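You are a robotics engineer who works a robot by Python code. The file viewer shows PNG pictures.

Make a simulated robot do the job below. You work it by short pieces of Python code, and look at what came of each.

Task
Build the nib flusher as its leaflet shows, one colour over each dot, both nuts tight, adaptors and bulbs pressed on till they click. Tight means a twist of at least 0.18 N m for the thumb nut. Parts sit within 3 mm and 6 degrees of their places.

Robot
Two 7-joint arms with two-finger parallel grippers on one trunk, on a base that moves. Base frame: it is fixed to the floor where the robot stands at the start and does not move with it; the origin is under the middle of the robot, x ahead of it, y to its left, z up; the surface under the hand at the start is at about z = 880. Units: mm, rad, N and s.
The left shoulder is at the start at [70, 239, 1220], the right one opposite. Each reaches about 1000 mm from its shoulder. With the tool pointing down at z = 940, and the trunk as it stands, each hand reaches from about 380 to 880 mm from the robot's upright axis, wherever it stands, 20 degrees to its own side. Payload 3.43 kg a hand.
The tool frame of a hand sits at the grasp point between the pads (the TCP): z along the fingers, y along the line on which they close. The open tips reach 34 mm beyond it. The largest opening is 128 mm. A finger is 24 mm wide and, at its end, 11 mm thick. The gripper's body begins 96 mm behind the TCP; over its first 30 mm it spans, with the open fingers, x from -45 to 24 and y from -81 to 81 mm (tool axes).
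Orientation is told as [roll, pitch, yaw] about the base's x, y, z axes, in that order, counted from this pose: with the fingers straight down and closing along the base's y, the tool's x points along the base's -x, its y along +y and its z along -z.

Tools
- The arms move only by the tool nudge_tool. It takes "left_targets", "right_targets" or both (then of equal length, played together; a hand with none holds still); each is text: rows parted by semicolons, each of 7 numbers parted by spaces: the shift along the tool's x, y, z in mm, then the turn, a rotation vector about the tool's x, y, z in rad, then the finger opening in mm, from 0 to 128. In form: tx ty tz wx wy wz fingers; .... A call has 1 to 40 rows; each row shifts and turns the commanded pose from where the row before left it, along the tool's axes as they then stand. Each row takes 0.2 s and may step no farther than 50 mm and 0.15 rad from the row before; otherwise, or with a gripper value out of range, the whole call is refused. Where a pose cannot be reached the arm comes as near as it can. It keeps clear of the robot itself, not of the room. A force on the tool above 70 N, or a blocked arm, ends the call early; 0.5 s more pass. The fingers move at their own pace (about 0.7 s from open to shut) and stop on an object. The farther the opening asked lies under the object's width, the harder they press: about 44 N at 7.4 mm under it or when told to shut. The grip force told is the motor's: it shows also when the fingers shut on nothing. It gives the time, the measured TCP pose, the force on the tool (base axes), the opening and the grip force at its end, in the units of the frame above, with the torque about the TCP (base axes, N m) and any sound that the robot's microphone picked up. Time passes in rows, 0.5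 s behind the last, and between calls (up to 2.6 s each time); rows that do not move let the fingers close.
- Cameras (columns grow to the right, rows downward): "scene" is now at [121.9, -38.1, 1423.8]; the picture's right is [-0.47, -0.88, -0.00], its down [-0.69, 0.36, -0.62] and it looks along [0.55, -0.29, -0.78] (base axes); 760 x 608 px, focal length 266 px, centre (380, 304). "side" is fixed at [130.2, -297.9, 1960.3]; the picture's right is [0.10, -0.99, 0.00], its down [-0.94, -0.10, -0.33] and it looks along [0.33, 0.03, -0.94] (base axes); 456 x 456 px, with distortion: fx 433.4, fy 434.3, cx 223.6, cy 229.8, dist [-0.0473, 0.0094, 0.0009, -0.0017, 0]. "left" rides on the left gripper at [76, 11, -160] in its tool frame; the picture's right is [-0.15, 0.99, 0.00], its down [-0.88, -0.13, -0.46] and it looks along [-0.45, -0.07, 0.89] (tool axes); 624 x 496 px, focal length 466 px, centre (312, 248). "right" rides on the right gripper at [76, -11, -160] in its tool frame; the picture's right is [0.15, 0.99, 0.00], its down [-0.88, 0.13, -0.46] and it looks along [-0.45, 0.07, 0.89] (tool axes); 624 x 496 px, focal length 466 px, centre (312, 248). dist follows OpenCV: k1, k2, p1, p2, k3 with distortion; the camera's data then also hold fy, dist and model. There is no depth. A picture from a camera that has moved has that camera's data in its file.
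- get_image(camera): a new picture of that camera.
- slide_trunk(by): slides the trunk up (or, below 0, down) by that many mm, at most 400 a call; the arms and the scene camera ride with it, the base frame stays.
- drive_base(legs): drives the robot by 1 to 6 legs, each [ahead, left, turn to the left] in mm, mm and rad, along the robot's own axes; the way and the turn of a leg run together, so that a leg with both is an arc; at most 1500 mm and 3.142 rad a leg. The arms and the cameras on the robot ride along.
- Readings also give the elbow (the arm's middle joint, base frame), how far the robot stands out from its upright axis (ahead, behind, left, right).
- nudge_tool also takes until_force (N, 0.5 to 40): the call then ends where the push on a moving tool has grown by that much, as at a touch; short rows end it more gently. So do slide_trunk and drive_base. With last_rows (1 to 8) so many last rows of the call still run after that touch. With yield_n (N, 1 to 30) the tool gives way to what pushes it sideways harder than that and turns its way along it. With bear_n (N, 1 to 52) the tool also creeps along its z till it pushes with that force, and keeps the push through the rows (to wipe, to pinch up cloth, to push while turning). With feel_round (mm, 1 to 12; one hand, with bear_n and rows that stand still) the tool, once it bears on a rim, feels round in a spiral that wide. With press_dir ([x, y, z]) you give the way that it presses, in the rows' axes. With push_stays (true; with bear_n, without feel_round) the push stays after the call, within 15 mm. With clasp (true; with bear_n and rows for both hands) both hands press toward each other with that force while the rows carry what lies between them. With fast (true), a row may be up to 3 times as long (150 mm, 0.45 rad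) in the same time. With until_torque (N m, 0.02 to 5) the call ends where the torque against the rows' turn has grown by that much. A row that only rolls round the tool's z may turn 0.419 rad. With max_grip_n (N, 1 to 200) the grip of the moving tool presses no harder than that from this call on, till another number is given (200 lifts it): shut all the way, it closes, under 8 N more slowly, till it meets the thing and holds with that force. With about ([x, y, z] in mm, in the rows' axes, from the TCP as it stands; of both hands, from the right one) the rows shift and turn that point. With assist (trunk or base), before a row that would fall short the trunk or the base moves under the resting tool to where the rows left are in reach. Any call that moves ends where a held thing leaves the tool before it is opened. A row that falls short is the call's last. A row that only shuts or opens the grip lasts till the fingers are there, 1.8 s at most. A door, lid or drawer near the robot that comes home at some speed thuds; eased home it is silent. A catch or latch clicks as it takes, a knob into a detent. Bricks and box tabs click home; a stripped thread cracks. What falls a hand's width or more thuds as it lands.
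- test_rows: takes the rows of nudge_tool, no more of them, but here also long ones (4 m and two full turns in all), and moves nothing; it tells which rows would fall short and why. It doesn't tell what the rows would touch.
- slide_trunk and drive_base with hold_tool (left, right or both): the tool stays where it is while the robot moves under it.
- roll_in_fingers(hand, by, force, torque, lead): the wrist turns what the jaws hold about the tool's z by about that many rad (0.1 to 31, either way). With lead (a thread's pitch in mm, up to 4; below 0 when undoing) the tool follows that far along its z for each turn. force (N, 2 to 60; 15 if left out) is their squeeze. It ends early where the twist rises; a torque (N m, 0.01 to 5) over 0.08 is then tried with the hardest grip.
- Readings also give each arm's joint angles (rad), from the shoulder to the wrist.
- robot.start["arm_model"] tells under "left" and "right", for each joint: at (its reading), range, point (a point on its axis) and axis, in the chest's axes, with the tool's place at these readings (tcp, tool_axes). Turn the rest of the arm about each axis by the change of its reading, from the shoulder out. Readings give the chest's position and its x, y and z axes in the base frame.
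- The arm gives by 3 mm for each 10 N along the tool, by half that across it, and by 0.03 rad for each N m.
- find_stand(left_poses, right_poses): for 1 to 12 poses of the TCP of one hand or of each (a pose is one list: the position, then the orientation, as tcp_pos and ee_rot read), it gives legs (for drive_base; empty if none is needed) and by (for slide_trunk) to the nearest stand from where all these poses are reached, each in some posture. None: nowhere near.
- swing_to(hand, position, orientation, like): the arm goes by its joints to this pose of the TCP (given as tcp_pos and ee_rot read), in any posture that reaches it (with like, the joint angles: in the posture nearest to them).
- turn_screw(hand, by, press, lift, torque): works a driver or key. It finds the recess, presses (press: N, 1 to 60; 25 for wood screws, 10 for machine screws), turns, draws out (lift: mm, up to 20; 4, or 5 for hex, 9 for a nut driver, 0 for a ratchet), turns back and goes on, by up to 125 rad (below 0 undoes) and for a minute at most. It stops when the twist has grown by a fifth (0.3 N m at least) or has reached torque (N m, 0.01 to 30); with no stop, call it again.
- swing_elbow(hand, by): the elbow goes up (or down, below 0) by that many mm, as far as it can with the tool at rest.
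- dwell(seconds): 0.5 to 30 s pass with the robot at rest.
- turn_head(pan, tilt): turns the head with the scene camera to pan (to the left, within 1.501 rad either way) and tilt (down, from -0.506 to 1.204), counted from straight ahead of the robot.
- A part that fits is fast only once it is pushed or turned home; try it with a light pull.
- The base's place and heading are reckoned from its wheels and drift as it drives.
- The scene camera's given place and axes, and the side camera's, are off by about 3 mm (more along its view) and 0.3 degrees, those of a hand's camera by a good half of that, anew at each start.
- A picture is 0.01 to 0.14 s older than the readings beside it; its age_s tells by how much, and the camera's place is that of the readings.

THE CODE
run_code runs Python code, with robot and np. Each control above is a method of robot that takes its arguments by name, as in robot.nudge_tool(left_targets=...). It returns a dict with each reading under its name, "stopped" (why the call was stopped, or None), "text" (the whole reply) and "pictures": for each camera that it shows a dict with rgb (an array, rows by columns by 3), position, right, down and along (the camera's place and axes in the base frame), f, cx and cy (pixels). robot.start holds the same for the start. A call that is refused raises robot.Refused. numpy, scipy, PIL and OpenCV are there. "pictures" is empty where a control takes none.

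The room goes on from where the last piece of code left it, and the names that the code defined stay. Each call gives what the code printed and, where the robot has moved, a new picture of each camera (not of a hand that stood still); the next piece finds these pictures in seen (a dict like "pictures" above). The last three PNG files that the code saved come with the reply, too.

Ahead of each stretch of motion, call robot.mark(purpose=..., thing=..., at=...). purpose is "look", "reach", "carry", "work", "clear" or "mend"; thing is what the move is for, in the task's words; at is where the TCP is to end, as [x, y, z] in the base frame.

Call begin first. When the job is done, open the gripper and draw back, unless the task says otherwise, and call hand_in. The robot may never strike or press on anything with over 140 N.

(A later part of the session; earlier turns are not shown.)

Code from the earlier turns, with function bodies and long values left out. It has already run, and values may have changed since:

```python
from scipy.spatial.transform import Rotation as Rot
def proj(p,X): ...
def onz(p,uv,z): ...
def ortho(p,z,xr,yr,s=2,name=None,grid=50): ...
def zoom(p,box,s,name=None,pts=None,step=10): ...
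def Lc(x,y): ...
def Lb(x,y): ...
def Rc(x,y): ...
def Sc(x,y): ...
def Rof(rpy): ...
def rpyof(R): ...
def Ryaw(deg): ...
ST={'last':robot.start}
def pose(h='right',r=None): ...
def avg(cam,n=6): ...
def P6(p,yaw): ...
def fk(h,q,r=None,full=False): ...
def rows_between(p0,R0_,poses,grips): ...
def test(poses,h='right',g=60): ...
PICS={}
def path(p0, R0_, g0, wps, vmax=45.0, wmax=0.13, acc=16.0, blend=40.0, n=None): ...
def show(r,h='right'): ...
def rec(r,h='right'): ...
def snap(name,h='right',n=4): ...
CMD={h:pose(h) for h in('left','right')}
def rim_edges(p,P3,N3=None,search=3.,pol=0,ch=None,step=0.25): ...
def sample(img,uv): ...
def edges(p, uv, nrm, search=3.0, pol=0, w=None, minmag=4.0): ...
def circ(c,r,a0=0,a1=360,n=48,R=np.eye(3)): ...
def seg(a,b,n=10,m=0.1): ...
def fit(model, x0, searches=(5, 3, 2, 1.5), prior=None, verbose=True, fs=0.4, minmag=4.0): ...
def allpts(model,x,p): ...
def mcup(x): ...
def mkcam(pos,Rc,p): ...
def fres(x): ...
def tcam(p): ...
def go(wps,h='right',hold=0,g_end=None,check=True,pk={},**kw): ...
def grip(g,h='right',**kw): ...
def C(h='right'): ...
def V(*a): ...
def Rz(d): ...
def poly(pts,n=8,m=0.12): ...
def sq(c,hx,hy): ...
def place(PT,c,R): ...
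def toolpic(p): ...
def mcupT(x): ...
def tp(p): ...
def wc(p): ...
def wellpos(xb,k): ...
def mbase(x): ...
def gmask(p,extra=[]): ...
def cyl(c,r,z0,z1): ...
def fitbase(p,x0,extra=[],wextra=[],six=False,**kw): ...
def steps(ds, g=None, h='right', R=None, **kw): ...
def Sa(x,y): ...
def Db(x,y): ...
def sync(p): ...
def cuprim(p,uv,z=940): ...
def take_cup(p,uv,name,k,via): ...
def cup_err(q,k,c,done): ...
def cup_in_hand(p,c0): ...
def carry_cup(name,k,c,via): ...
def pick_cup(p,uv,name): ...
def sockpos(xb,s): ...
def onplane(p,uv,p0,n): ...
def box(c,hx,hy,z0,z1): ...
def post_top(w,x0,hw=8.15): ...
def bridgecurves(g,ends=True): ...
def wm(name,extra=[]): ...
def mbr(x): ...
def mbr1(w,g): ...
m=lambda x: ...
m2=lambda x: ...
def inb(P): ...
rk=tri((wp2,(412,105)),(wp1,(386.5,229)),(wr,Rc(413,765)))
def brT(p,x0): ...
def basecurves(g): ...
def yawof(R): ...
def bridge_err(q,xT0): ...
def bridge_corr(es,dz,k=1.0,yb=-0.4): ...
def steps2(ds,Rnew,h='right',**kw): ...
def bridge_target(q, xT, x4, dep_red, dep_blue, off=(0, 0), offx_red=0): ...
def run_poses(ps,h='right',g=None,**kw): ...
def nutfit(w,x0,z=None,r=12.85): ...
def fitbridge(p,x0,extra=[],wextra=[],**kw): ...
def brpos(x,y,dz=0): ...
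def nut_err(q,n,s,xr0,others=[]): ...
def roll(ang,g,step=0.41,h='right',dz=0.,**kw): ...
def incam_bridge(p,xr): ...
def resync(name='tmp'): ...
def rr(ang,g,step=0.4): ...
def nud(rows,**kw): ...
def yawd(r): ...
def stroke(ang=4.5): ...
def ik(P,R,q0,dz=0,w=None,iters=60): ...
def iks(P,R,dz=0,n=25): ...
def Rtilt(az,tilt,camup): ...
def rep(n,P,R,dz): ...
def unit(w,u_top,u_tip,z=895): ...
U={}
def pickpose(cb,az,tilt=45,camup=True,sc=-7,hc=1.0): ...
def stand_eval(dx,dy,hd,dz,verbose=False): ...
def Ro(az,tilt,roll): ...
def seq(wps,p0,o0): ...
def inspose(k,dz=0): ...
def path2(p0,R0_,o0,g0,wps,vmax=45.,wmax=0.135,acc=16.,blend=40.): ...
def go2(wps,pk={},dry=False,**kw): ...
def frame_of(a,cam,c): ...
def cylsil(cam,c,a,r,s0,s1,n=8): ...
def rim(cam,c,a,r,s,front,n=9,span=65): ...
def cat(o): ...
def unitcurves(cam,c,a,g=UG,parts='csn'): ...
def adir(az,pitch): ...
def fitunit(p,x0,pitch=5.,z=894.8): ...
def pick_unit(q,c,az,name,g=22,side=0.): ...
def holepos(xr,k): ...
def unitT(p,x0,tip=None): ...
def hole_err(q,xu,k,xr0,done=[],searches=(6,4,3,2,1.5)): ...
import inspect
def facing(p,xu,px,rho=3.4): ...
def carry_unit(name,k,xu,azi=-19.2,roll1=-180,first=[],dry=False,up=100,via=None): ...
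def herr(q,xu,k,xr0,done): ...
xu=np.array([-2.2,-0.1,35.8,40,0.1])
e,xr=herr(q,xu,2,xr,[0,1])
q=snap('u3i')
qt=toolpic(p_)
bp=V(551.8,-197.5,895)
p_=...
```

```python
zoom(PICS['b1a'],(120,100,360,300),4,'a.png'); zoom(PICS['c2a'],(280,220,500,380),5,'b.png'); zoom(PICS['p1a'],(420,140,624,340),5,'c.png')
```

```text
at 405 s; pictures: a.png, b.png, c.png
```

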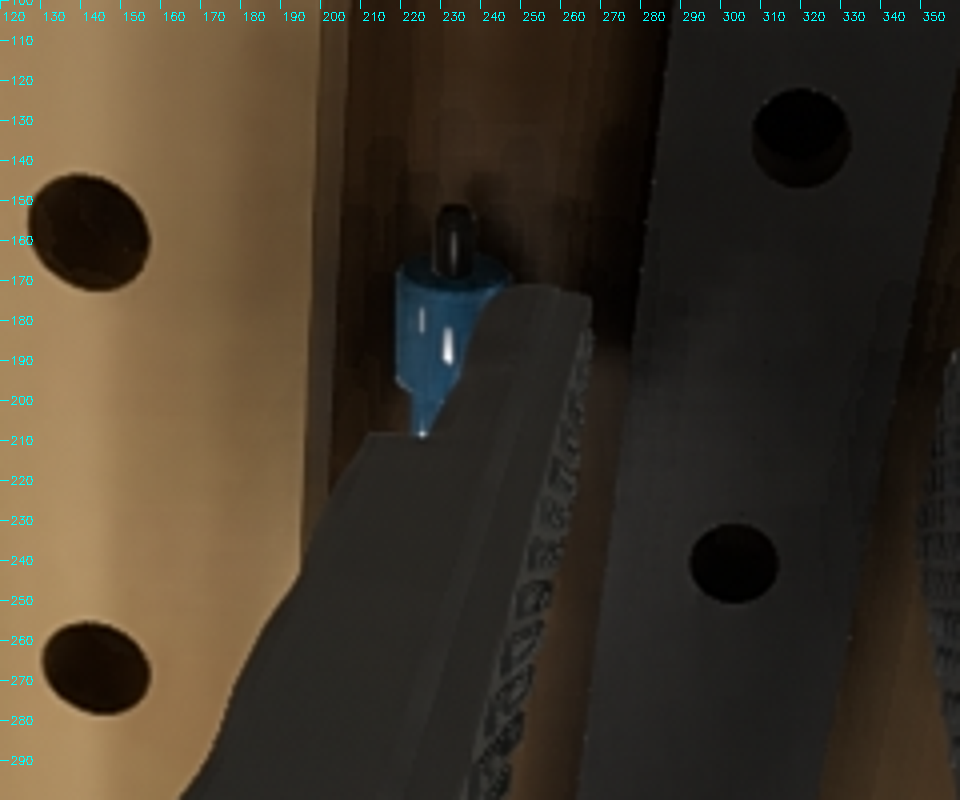

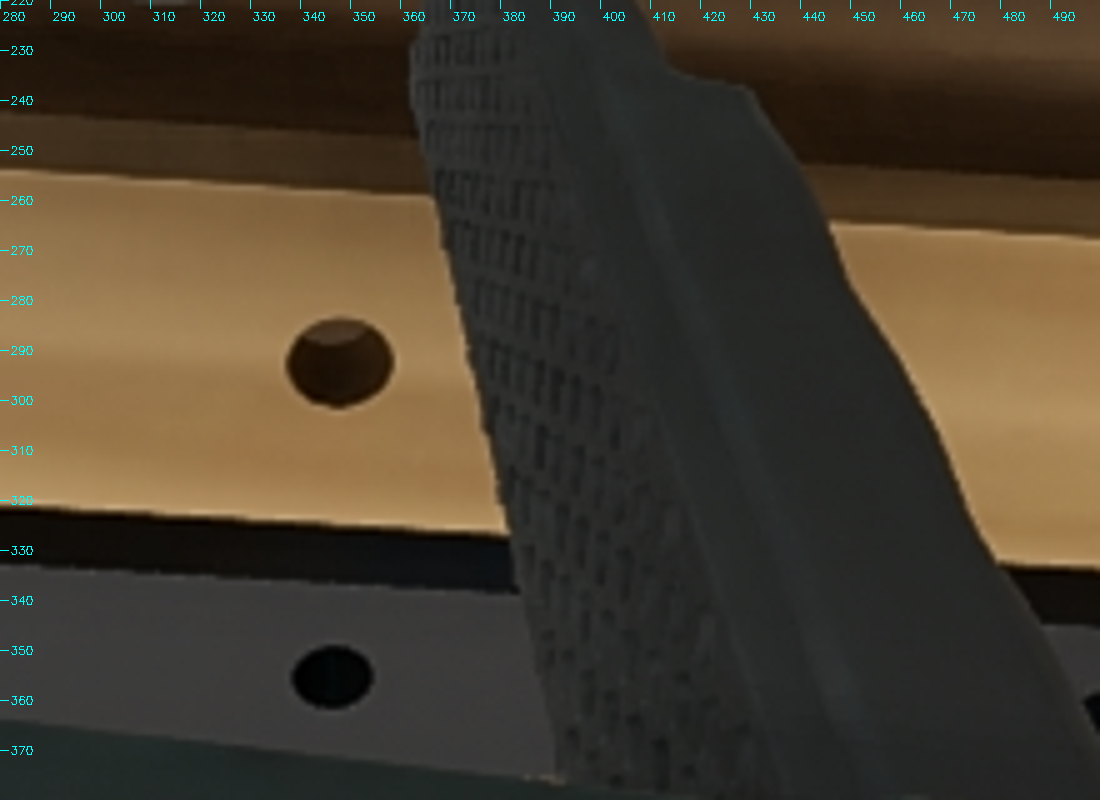

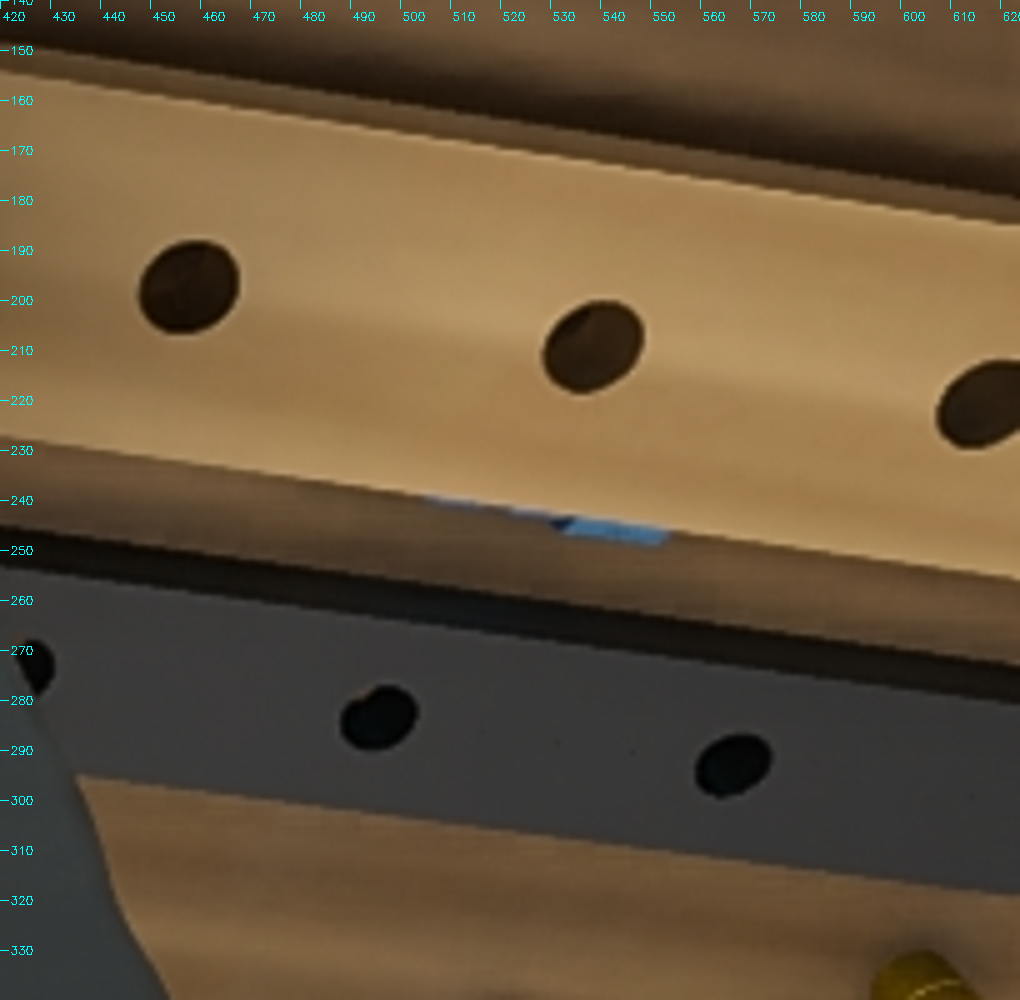

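```python
wb=wc(PICS['b1a'])
cbl,azb=fitunit(PICS['b1a'],[551.8,-197.5,-101.7]); print(cbl,azb)
ud=adir(-19.2,0)
T=[onz(wb,p,933) for p in((200.3,100),(194.8,240))]; print([((t_-cbl)@ud).round(2) for t_ in T],np.degrees(np.arctan2(*(T[1]-T[0])[1::-1])))
for p in((207.2,100),(202.3,222)): print(onplane(wb,p,T[0],ud).round(1))
cbl,azb=U['blue']
TH=22
def stage1(c,az,th=TH,s=17.,dp=1.5):
    R=Ro(az+90,-th,90); pc=c+s*adir(az,5.)
    return pc-(34+dp)*R[:,2],R
P1,R1=stage1(cbl-V(0,0,.2),-105); print(P1,R1.round(2))
o0=ST['o']; o1=(-15,-TH,90); mid=tuple((V(*o0)+V(*o1))/2)
wps=[(C()+V(0,0,70),o0,22),(V(500,-400,1085),mid,22),(P1-85*R1[:,2],o1,14),(P1-28*R1[:,2],o1,14)]
go2(wps,pk=dict(acc=13),dry=True)
```

```text
fit [ 549.94 -198.06 -102.71] n 10 mad 0.072 sd [0.05 0.07 0.34]
[ 549.94 -198.06  894.8 ] -102.71370566606552
[np.float64(-13.75), np.float64(-8.99)] -104.55443446351116
[ 551.2 -152.6  918.4]
[ 528.3 -218.3  886.7]
[ 560.27 -217.32  926.23] [[-0.26 -0.9  -0.36]
 [-0.97  0.24  0.1 ]
 [-0.    0.37 -0.93]]
41 rows; every row is in reach
at 405 s; pictures: scene, side
```

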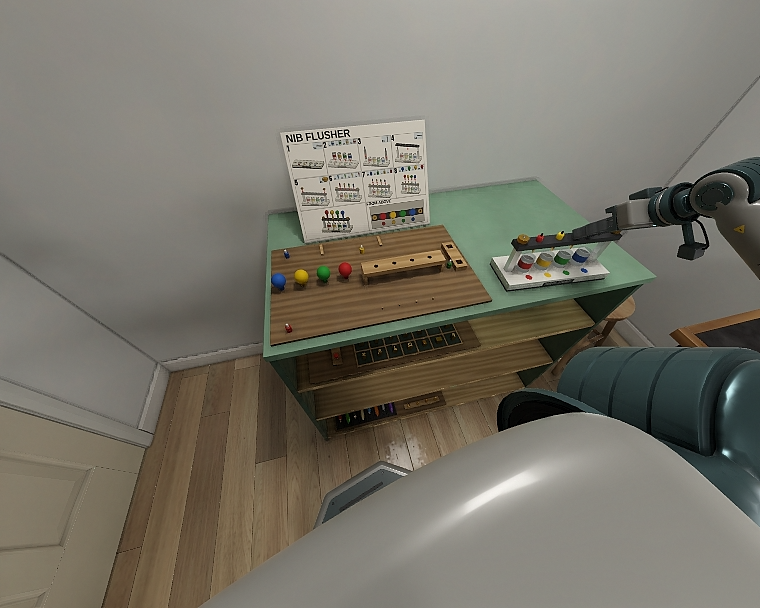

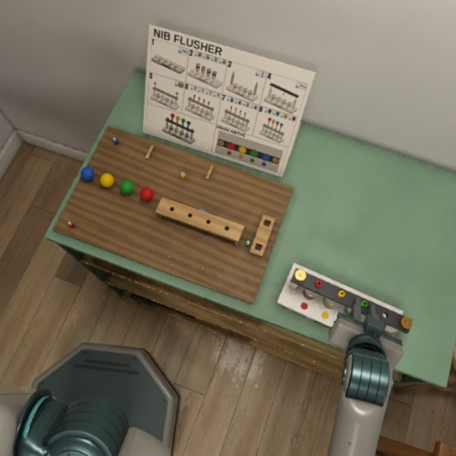

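```python
ud=adir(-14.5,0)
P1,R1=stage1(cbl-V(1,0,.2),-103.5); o1=(-13.5,-TH,90); mid=tuple((V(*o0)+V(*o1))/2)
robot.mark(purpose='reach',thing='blue nib unit',at=P1.tolist())
wps=[(C()+V(0,0,70),o0,22),(V(500,-400,1090),mid,22),(P1-95*R1[:,2]+6*ud,o1,14),(P1-40*R1[:,2]+6*ud,o1,14)]
go2(wps,pk=dict(acc=13))
q=snap('u4a'); w=wc(q)
zoom(q,(200,130,440,330),4,'a.png')
```

```text
41 rows; every row is in reach
t 409.8 stop None | p [500.5, -393.1, 1085.3] rpy [   4.7     5.9  -156.65] F [0.4, -0.1, -0.7] T [-0.02, 0.02, -0.01] gap 14.1 gf 0.0 q [2.021, 1.304, -1.85, 1.751, -1.515, 1.6, 0.03]
    right joints allow a turn about the tool's z of: [2.967, -2.967]
t 415.0 stop None | p [581.1, -223.1, 962.2] rpy [22.12 -0.06 76.32] F [-0.1, -0.1, 0.3] T [0.01, 0.04, -0.02] gap 14.1 gf 0.0 q [1.765, 0.733, -2.047, 1.246, -1.077, 1.597, 2.224]
    right joints allow a turn about the tool's z of: [0.873, -5.236]
u4a cam in tool [  76.95  -10.42 -159.54]
at 415 s; pictures: scene, right, side, a.png
```

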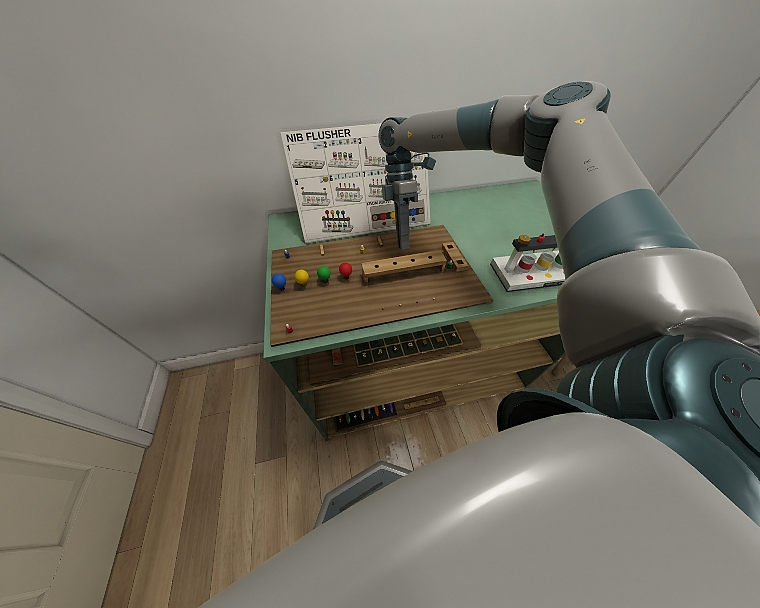

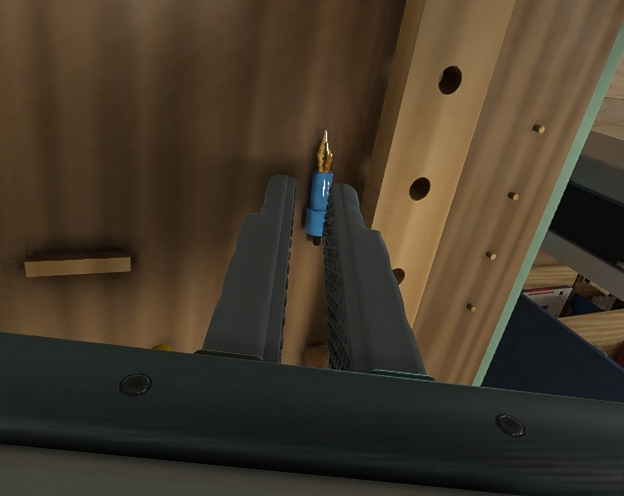

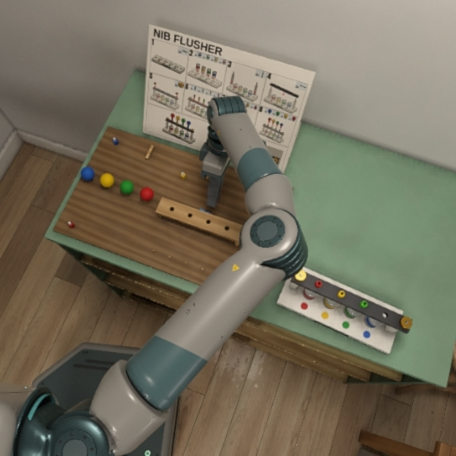

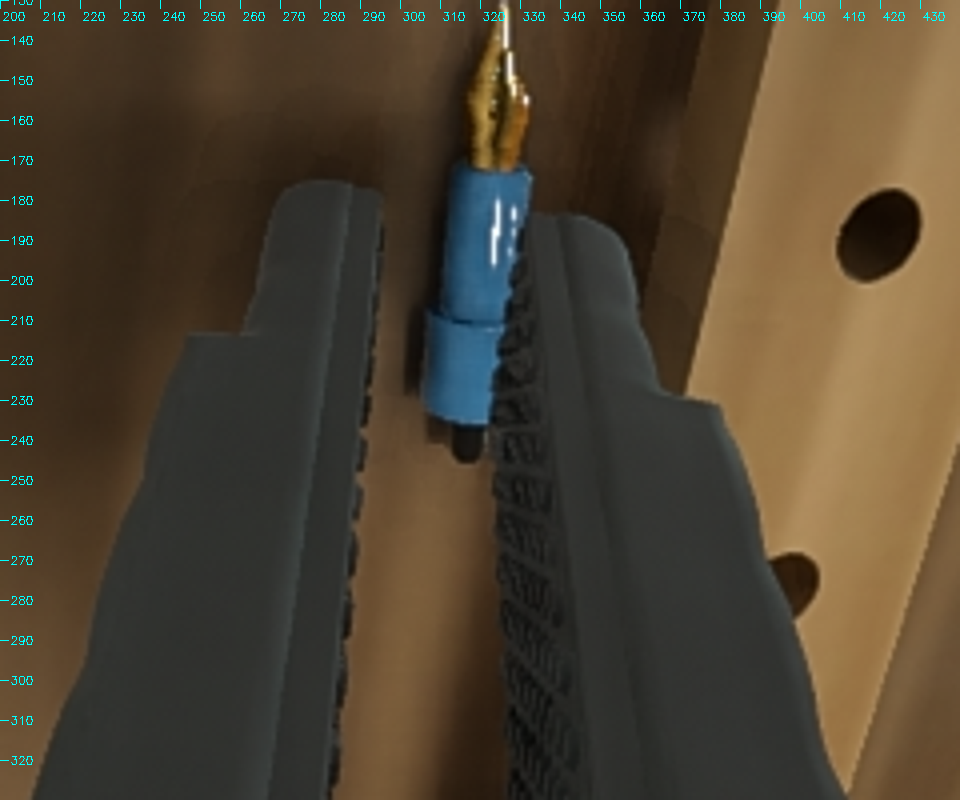

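```python
a_=onz(w,(325.5,131),891.2); b_=onz(w,(316.5,244),896.7); print(a_,b_,np.linalg.norm(a_-b_))
az0=np.degrees(np.arctan2(*(a_-b_)[1::-1])); c0=a_-42.5*adir(az0,5)
c,az=fitunit(q,[c0[0],c0[1],az0]); print(c,az)
zoom(ST['fitpts'][0],(280,120,400,260),7,'a.png',ST['fitpts'][1])
zoom(q,(340,0,520,240),4,'b.png')
T=[onz(w,p,933) for p in((393,130),(371.3,228.5))]; print(T,[((t_-c)@ud).round(2) for t_ in T],np.degrees(np.arctan2(*(T[0]-T[1])[1::-1])))
for p in((378,130),(363,196)): print(onplane(w,p,T[0],ud).round(1))
```

```text
[ 540.85 -239.36  891.2 ] [ 552.74 -178.59  896.7 ] 62.16540739829858
fit [ 548.73 -197.56 -101.34] n 26 mad 0.176 sd [0.05 0.1  0.26]
[ 548.73 -197.56  894.8 ] -101.34145932174826
[array([ 526.47, -248.48,  933.  ]), array([ 537.47, -202.47,  933.  ])] [np.float64(-8.8), np.float64(-9.68)] -103.44241227266417
[ 527.3 -245.4  921.1]
[ 535.4 -214.   920.8]
at 415 s; pictures: a.png, b.png
```

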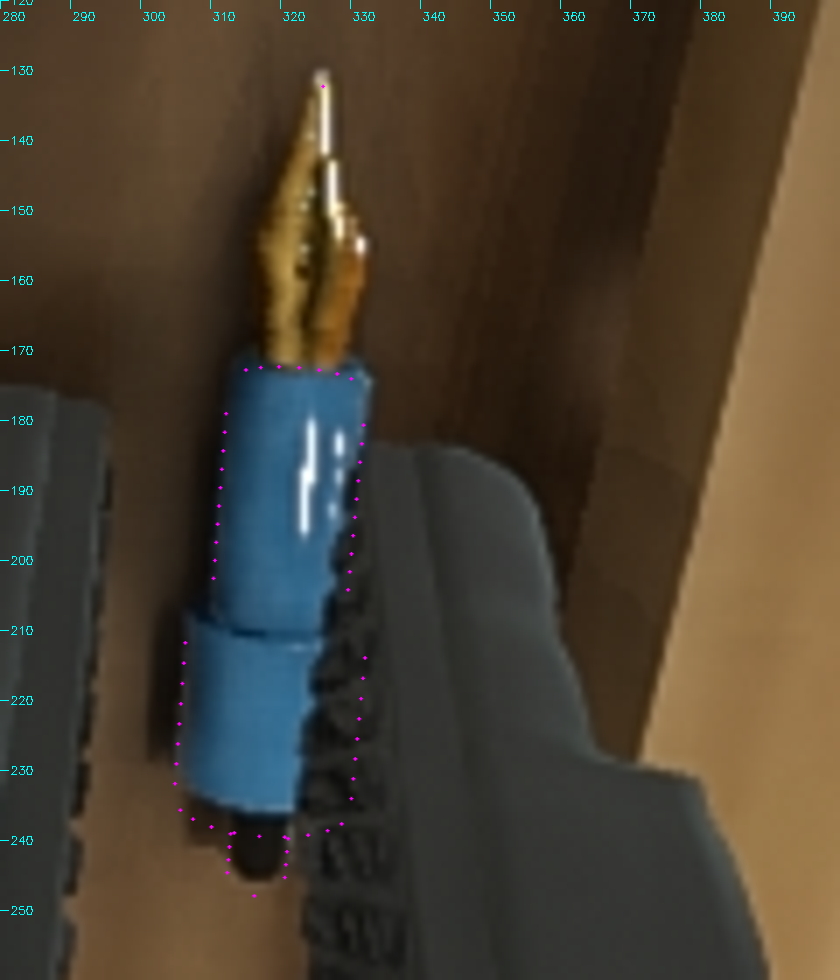

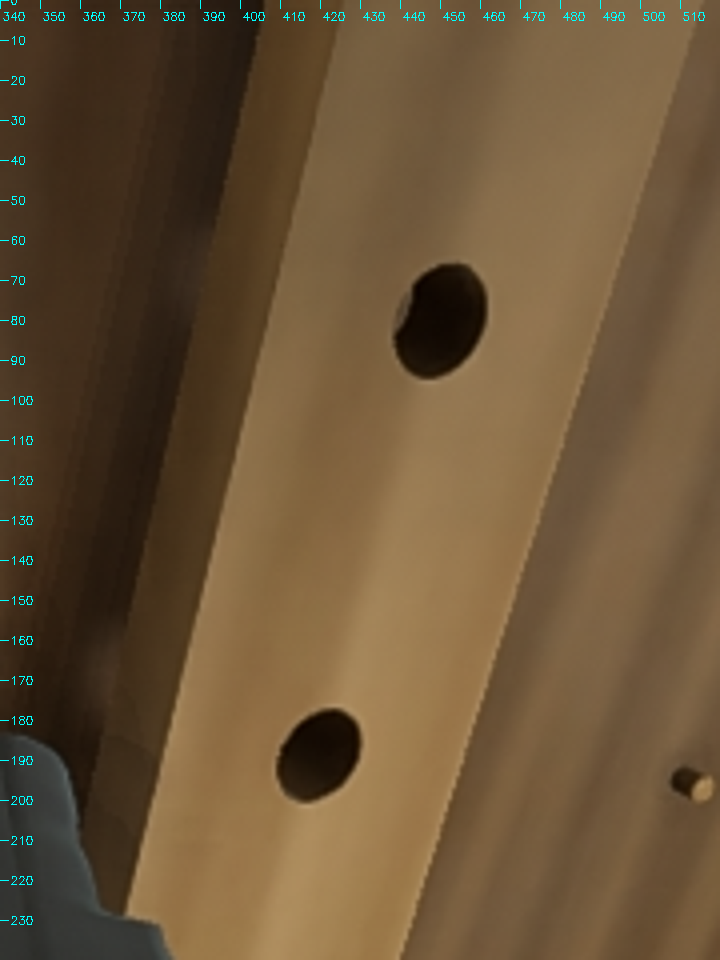

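```python
w['mask']=gmask(q)
m=lambda x:[(w,unitcurves(w,V(x[0],x[1],894.9),adir(x[2],x[3])),0)]
x=fit(m,[c[0],c[1],az,0.],searches=(3,2,1.5)); c=V(x[0],x[1],894.9); az,pit=x[2],x[3]
zoom(w,(280,120,400,260),7,'a.png',np.r_[allpts(m,x,w),[c+42.5*adir(az,pit),c-22*adir(az,pit)]])
t,Rt=tp(q)
B=[onplane(w,p,T[0],ud) for p in((378,130),(363,196))]
for s in(-14,0,5,20,42): print('unit',s,((c+s*adir(az,pit)-t)@Rt).round(2))
for p in B+T: print('plate',((p-t)@Rt).round(2))
print('board normal in tool',V(0,0,1)@Rt)
```

```text
fit [ 548.6  -198.64 -109.32   21.6 ] n 28 mad 0.152 sd [0.05 0.22 0.12 0.51]
unit -14 [-30.9    8.51  70.17]
unit 0 [-17.96   7.76  75.44]
unit 5 [-13.33   7.5   77.33]
unit 20 [ 0.54  6.7  82.98]
unit 42 [20.88  5.52 91.27]
plate [32.53 26.64 54.89]
plate [ 0.12 26.06 54.95]
plate [35.72 31.16 43.89]
plate [-11.58  31.3   43.89]
board normal in tool [ 0.    0.38 -0.93]
at 415 s; pictures: a.png
```

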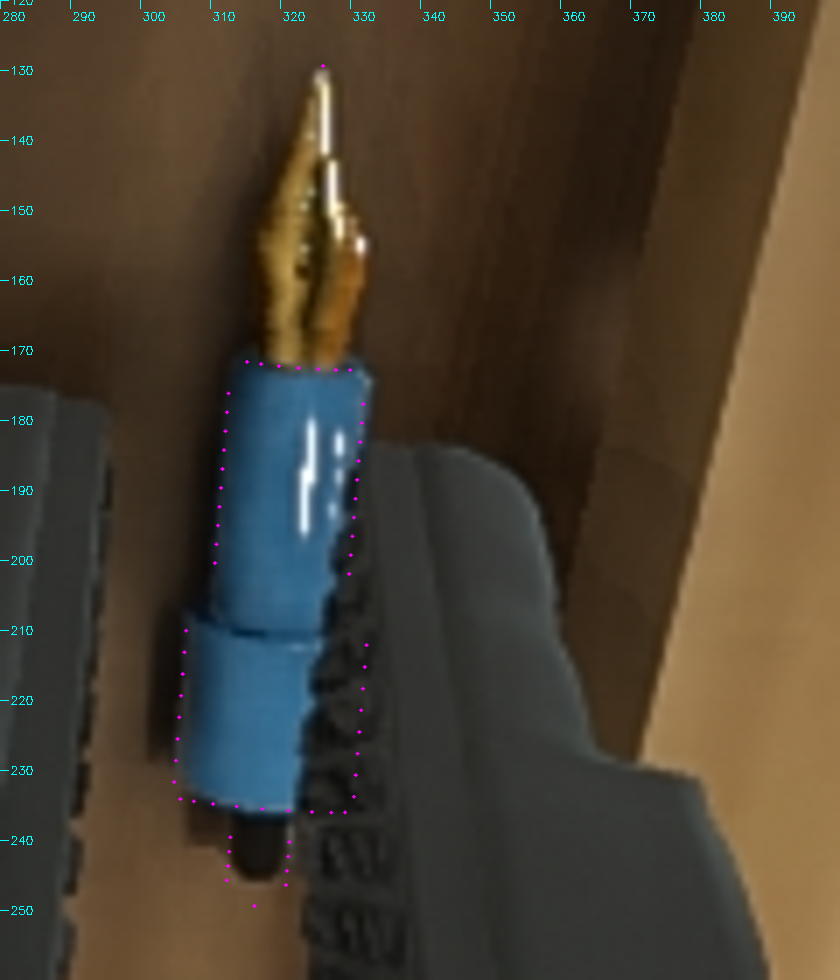

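```python
c,az=fitunit(q,[548.7,-197.6,-101.3],pitch=3.); print(((c-t)@Rt).round(2),((c+10*adir(az,3)-t)@Rt).round(2))
def tsteps(ds,g=None,**kw): return steps([CMD['right'][1]@V(*d) for d in ds],g=g,**kw)
r=tsteps([(-1,2,3),(-1,2,4),(-1,1.5,4),(-0.5,0.8,4),(0,0,4.5),(0,0,4.5),(0,0,4)],g=11,until_force=3)
q=snap('u4b'); w=wc(q); t,Rt=tp(q)
c,az=fitunit(q,[c[0],c[1],az],pitch=3.)
for s in(-14,0,10,20): print('unit',s,((c+s*adir(az,3)-t)@Rt).round(2))
zoom(ST['fitpts'][0],(250,90,420,270),6,'a.png',ST['fitpts'][1])
```

```text
fit [ 548.72 -197.54 -100.4 ] n 28 mad 0.185 sd [0.05 0.1  0.24]
[-19.06   7.86  75.59] [-9.09  7.14 75.87]
t 416.9 stop None | p [565.3, -217.9, 941.5] rpy [22.12  0.06 76.32] F [0.3, 0.1, -0.4] T [-0.01, -0.01, 0.0] gap 10.7 gf 0.1 q [1.754, 0.75, -2.075, 1.318, -1.082, 1.538, 2.258]
    right joints allow a turn about the tool's z of: [0.873, -5.236]
u4b cam in tool [  73.22  -10.63 -159.14]
fit [ 546.19 -193.73 -109.22] n 10 mad 0.229 sd [0.13 0.13 0.43]
unit -14 [-30.83   2.3   49.92]
unit 0 [-16.92   3.27  51.14]
unit 10 [-6.98  3.97 52.01]
unit 20 [ 2.95  4.66 52.88]
at 417 s; pictures: scene, right, side, a.png
```

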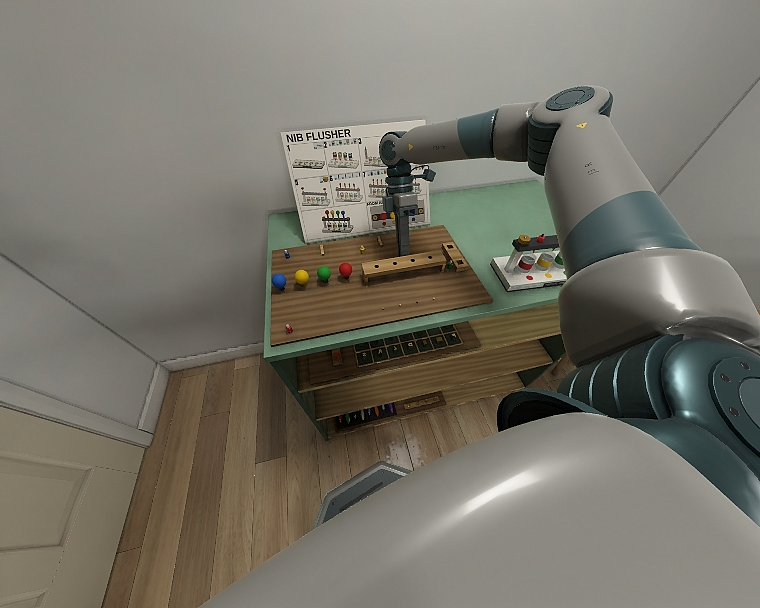

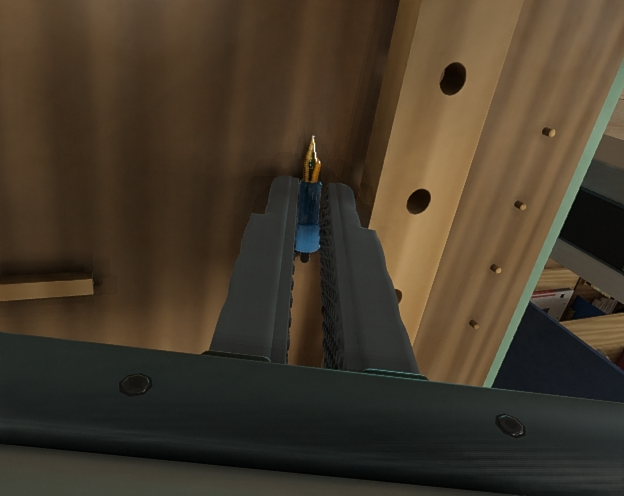

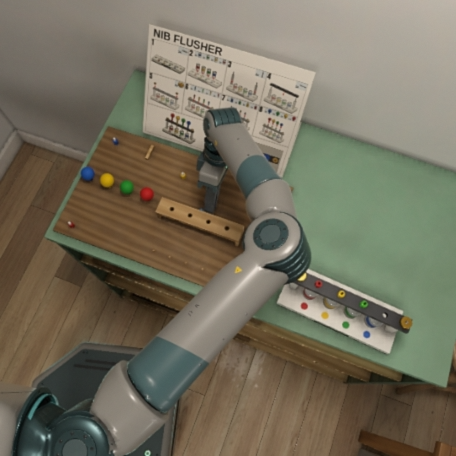

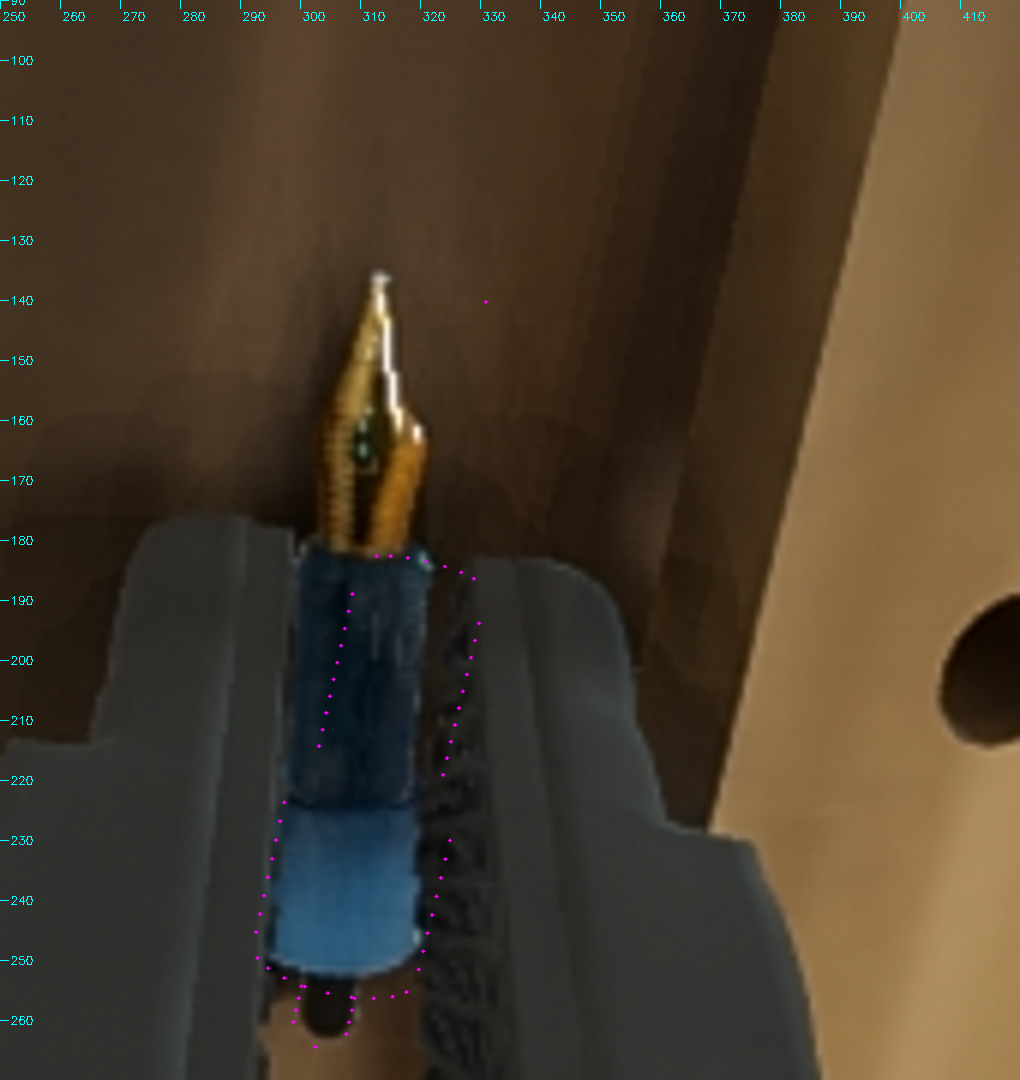

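```python
for nm,px,z in(('tip',(313.3,136.5),892),('secend',(310.3,181.5),893.3),('nipple',(304.5,261),896),('collar face top',(307.5,224.5),901.5)):
    p=onz(w,px,z); print(nm,p.round(1),((p-t)@Rt).round(2))
print(t,pose()[0],CMD['right'][0],tp(PICS['u4a'])[0])
T2=[onz(w,p,933) for p in((399,90),(368.3,228))]
B2=[onplane(w,p,T2[0],ud) for p in((379,90),(360,190))]
for p in B2+T2: print('plate',p.round(1),((p-t)@Rt).round(2))
```

```text
tip [ 540.7 -236.6  892. ] [26.04 -2.23 52.01]
secend [ 544.4 -215.9  893.3] [ 5.01 -0.58 51.23]
nipple [ 552.2 -174.8  896. ] [-36.75   2.45  49.46]
collar face top [ 550.7 -198.4  901.5] [-13.45   0.76  42.88]
[ 563.97 -215.35  940.93] [ 565.3 -217.9  941.5] [ 565.1  -214.87  939.72] [ 579.01 -224.4   961.88]
plate [ 522.1 -259.4  919.3] [52.62 19.78 31.6 ]
plate [ 532.4 -219.8  921.2] [11.68 19.96 29.54]
plate [ 521.5 -261.9  933. ] [55.25 25.01 18.92]
plate [ 534.9 -207.7  933. ] [-0.61 24.86 18.73]
at 417 s; pictures: none, as the robot has not moved
```

```python
r=tsteps([(0.6,0,3),(0,0,3),(0,0,3),(0,0,2.5),(0,0,2.5),(0,0,2)],g=14,until_force=3)
q=snap('u4c'); w=wc(q); t,Rt=tp(q); print(t)
zoom(q,(250,90,420,290),5,'a.png')
```

```text
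t 419.0 stop stopped in row 6 (right hand): the force on the tool changed by as much as was asked; the commanded pose now lies on the row's line, as far along as the tool got | p [560.5, -215.6, 927.8] rpy [22.23  0.11 76.38] F [0.3, -0.1, 0.1] T [0.0, 0.01, 0.0] gap 14.0 gf 0.0 q [1.737, 0.756, -2.077, 1.337, -1.093, 1.513, 2.267]
    right joints allow a turn about the tool's z of: [0.873, -5.236] | stopped in row 6 (right hand): the force on the tool changed by as much as was asked; the commanded pose now lies on the row's line, as far along as the tool got
u4c cam in tool [  77.39  -11.61 -159.71]
[ 559.54 -217.16  927.44]
at 419 s; pictures: scene, right, side, a.png
```

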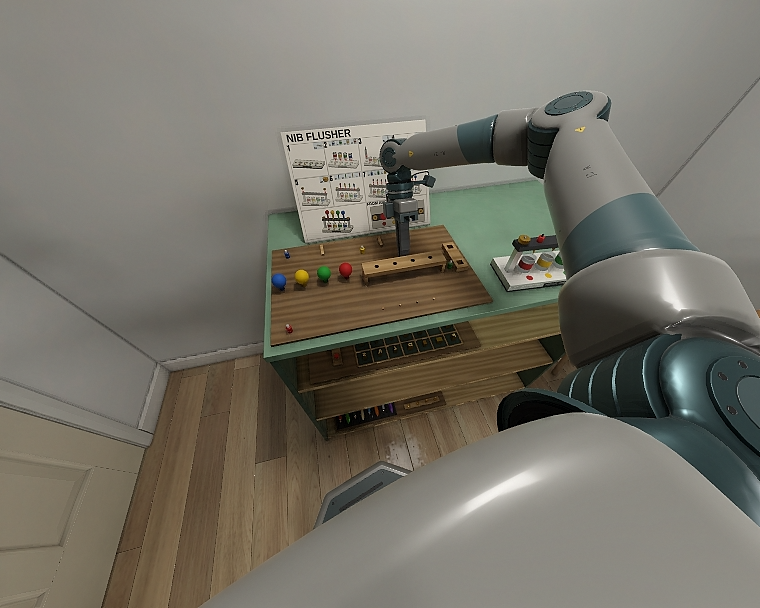

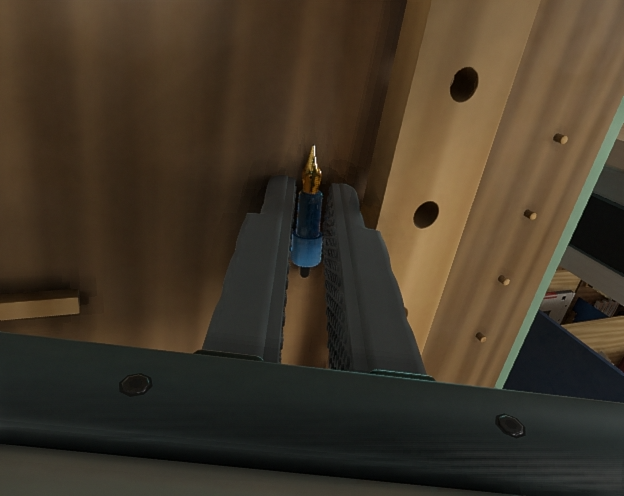

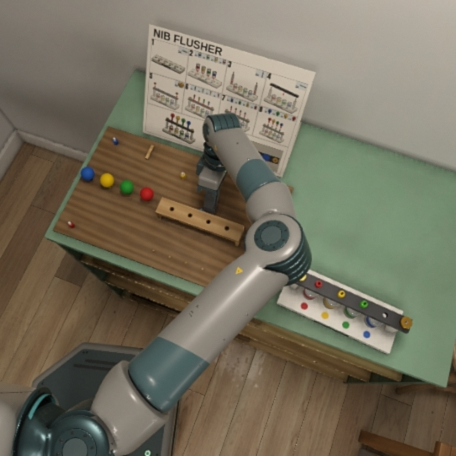

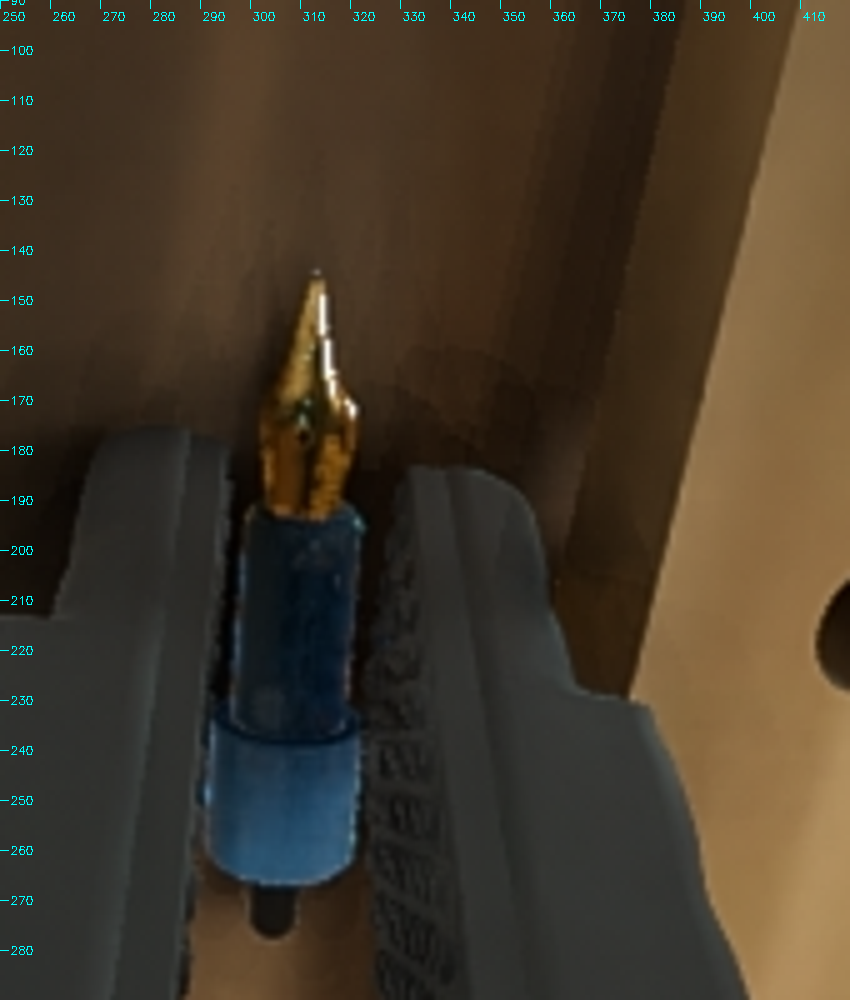

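```python
r=tsteps([(0,0,0.5),(0,0,0)],g=[14,0],max_grip_n=7)
q=snap('u4d'); t,Rt=tp(q); print(t)
zoom(q,(250,90,420,290),5,'a.png')
```

```text
t 420.4 stop None | p [561.6, -217.7, 926.7] rpy [22.29 -0.29 76.2 ] F [0.9, 0.6, 0.5] T [-0.01, 0.01, -0.02] gap 9.5 gf 23.5 q [1.733, 0.759, -2.073, 1.335, -1.091, 1.511, 2.262]
    right joints allow a turn about the tool's z of: [0.873, -5.236]
u4d cam in tool [  74.03   -9.56 -159.19]
[ 559.32 -215.78  926.49]
at 420 s; pictures: scene, right, side, a.png
```

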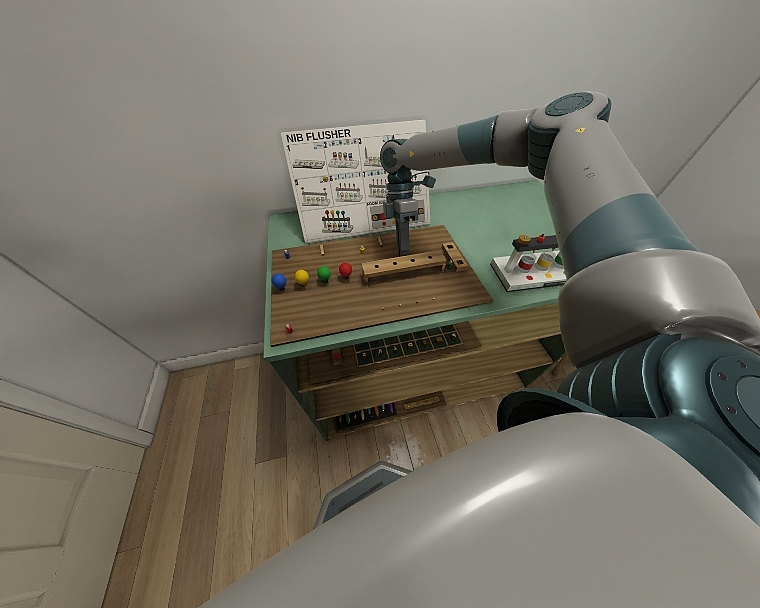

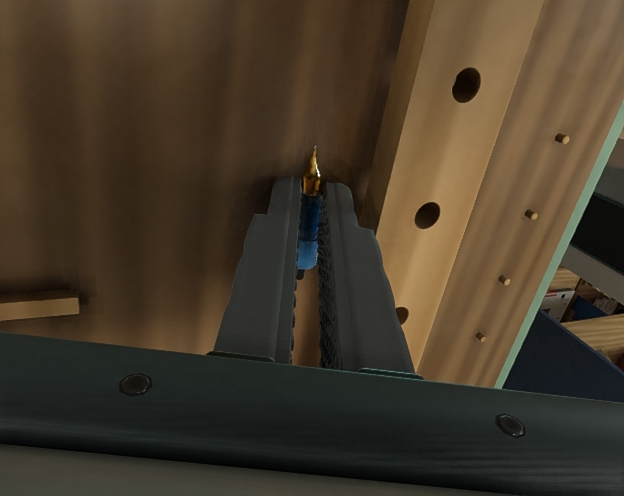

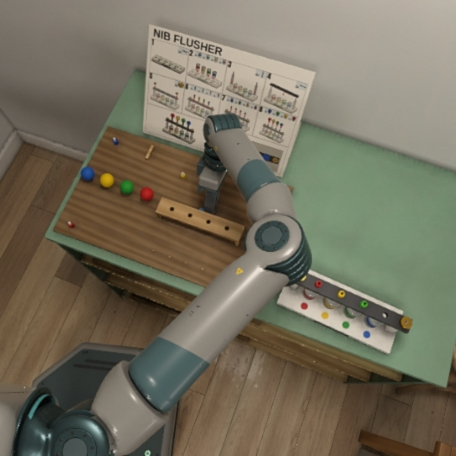

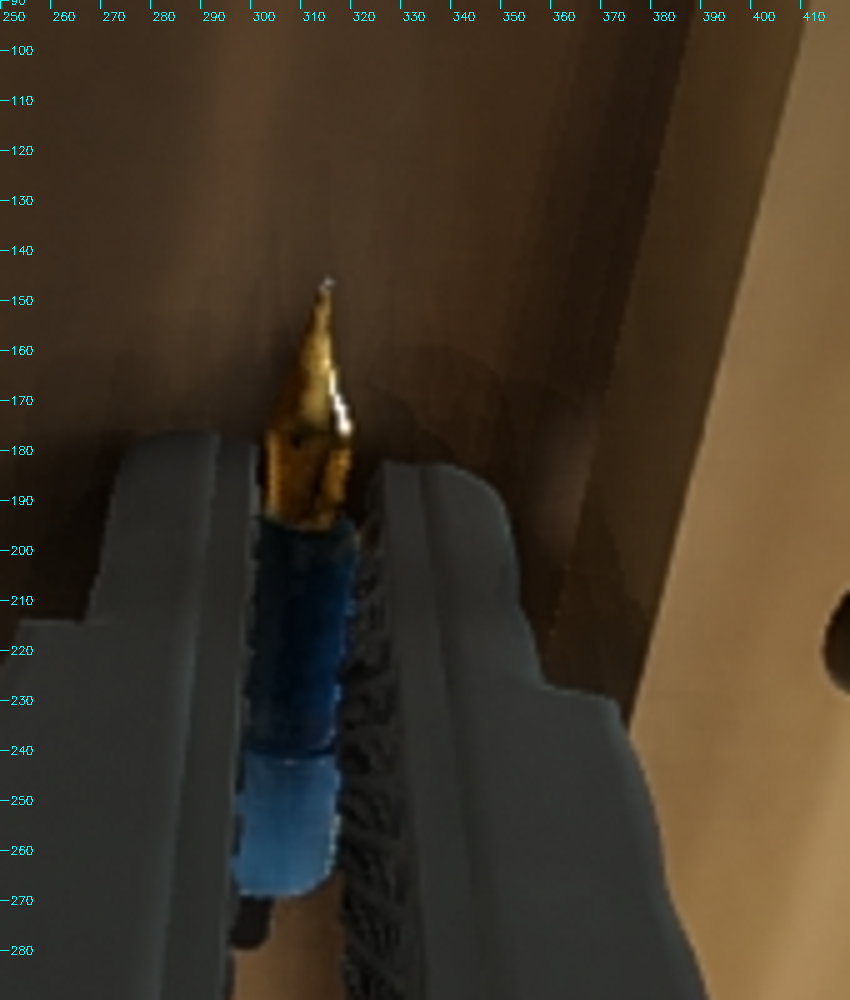

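```python
p0,R0_=CMD['right']; pc=p0+35.5*R0_[:,2]; ax=R0_[:,0]
Rv=Ro(-103.5,0,0); rv=Rot.from_matrix(Rv@R0_.T).as_rotvec(); print(np.degrees(rv))
ps=[]
for du,dz,f in((2,2,0),(7,4,0.1),(14,4.5,0.35),(21,4.5,0.62),(27,4.5,0.87),(31,4,1),(32,2.5,1)):
    Rn=Rot.from_rotvec(f*rv).as_matrix()@R0_; ps.append((pc+du*ud+V(0,0,dz)-35.5*Rn[:,2],Rn))
robot.mark(purpose='carry',thing='blue nib unit',at=(ps[-1][0]-V(0,0,2.5)).tolist())
r=run_poses(ps,g=0)
r=steps([(0,0,-1.2),(0,0,-1.2),(0,0,-1)],until_force=2)
q=snap('u4e'); t,Rt=tp(q); print(t)
zoom(q,(250,90,420,290),5,'a.png')
```

```text
[ -5.14 -21.39  -0.  ]
t 422.2 stop None | p [577.9, -220.8, 930.3] rpy [ 0.17  0.   76.15] F [0.3, 0.6, -0.3] T [-0.02, -0.01, 0.02] gap 9.5 gf 23.0 q [1.826, 0.878, -2.103, 1.649, -1.424, 1.227, 2.513]
    right joints allow a turn about the tool's z of: [0.524, -5.411]
t 423.4 stop stopped in row 3 (right hand): the force on the tool changed by as much as was asked; the commanded pose now lies on the row's line, as far along as the tool got | p [577.4, -221.2, 930.2] rpy [ 0.17  0.   76.26] F [1.0, -0.1, -0.6] T [0.01, -0.01, 0.02] gap 9.5 gf 23.8 q [1.826, 0.878, -2.103, 1.651, -1.426, 1.227, 2.513]
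    right joints allow a turn about the tool's z of: [0.524, -5.411] | stopped in row 3 (right hand): the force on the tool changed by as much as was asked; the commanded pose now lies on the row's line, as far along as the tool got
u4e cam in tool [  76.15  -12.27 -159.44]
[ 577.65 -221.72  929.4 ]
at 423 s; pictures: scene, right, side, a.png
```

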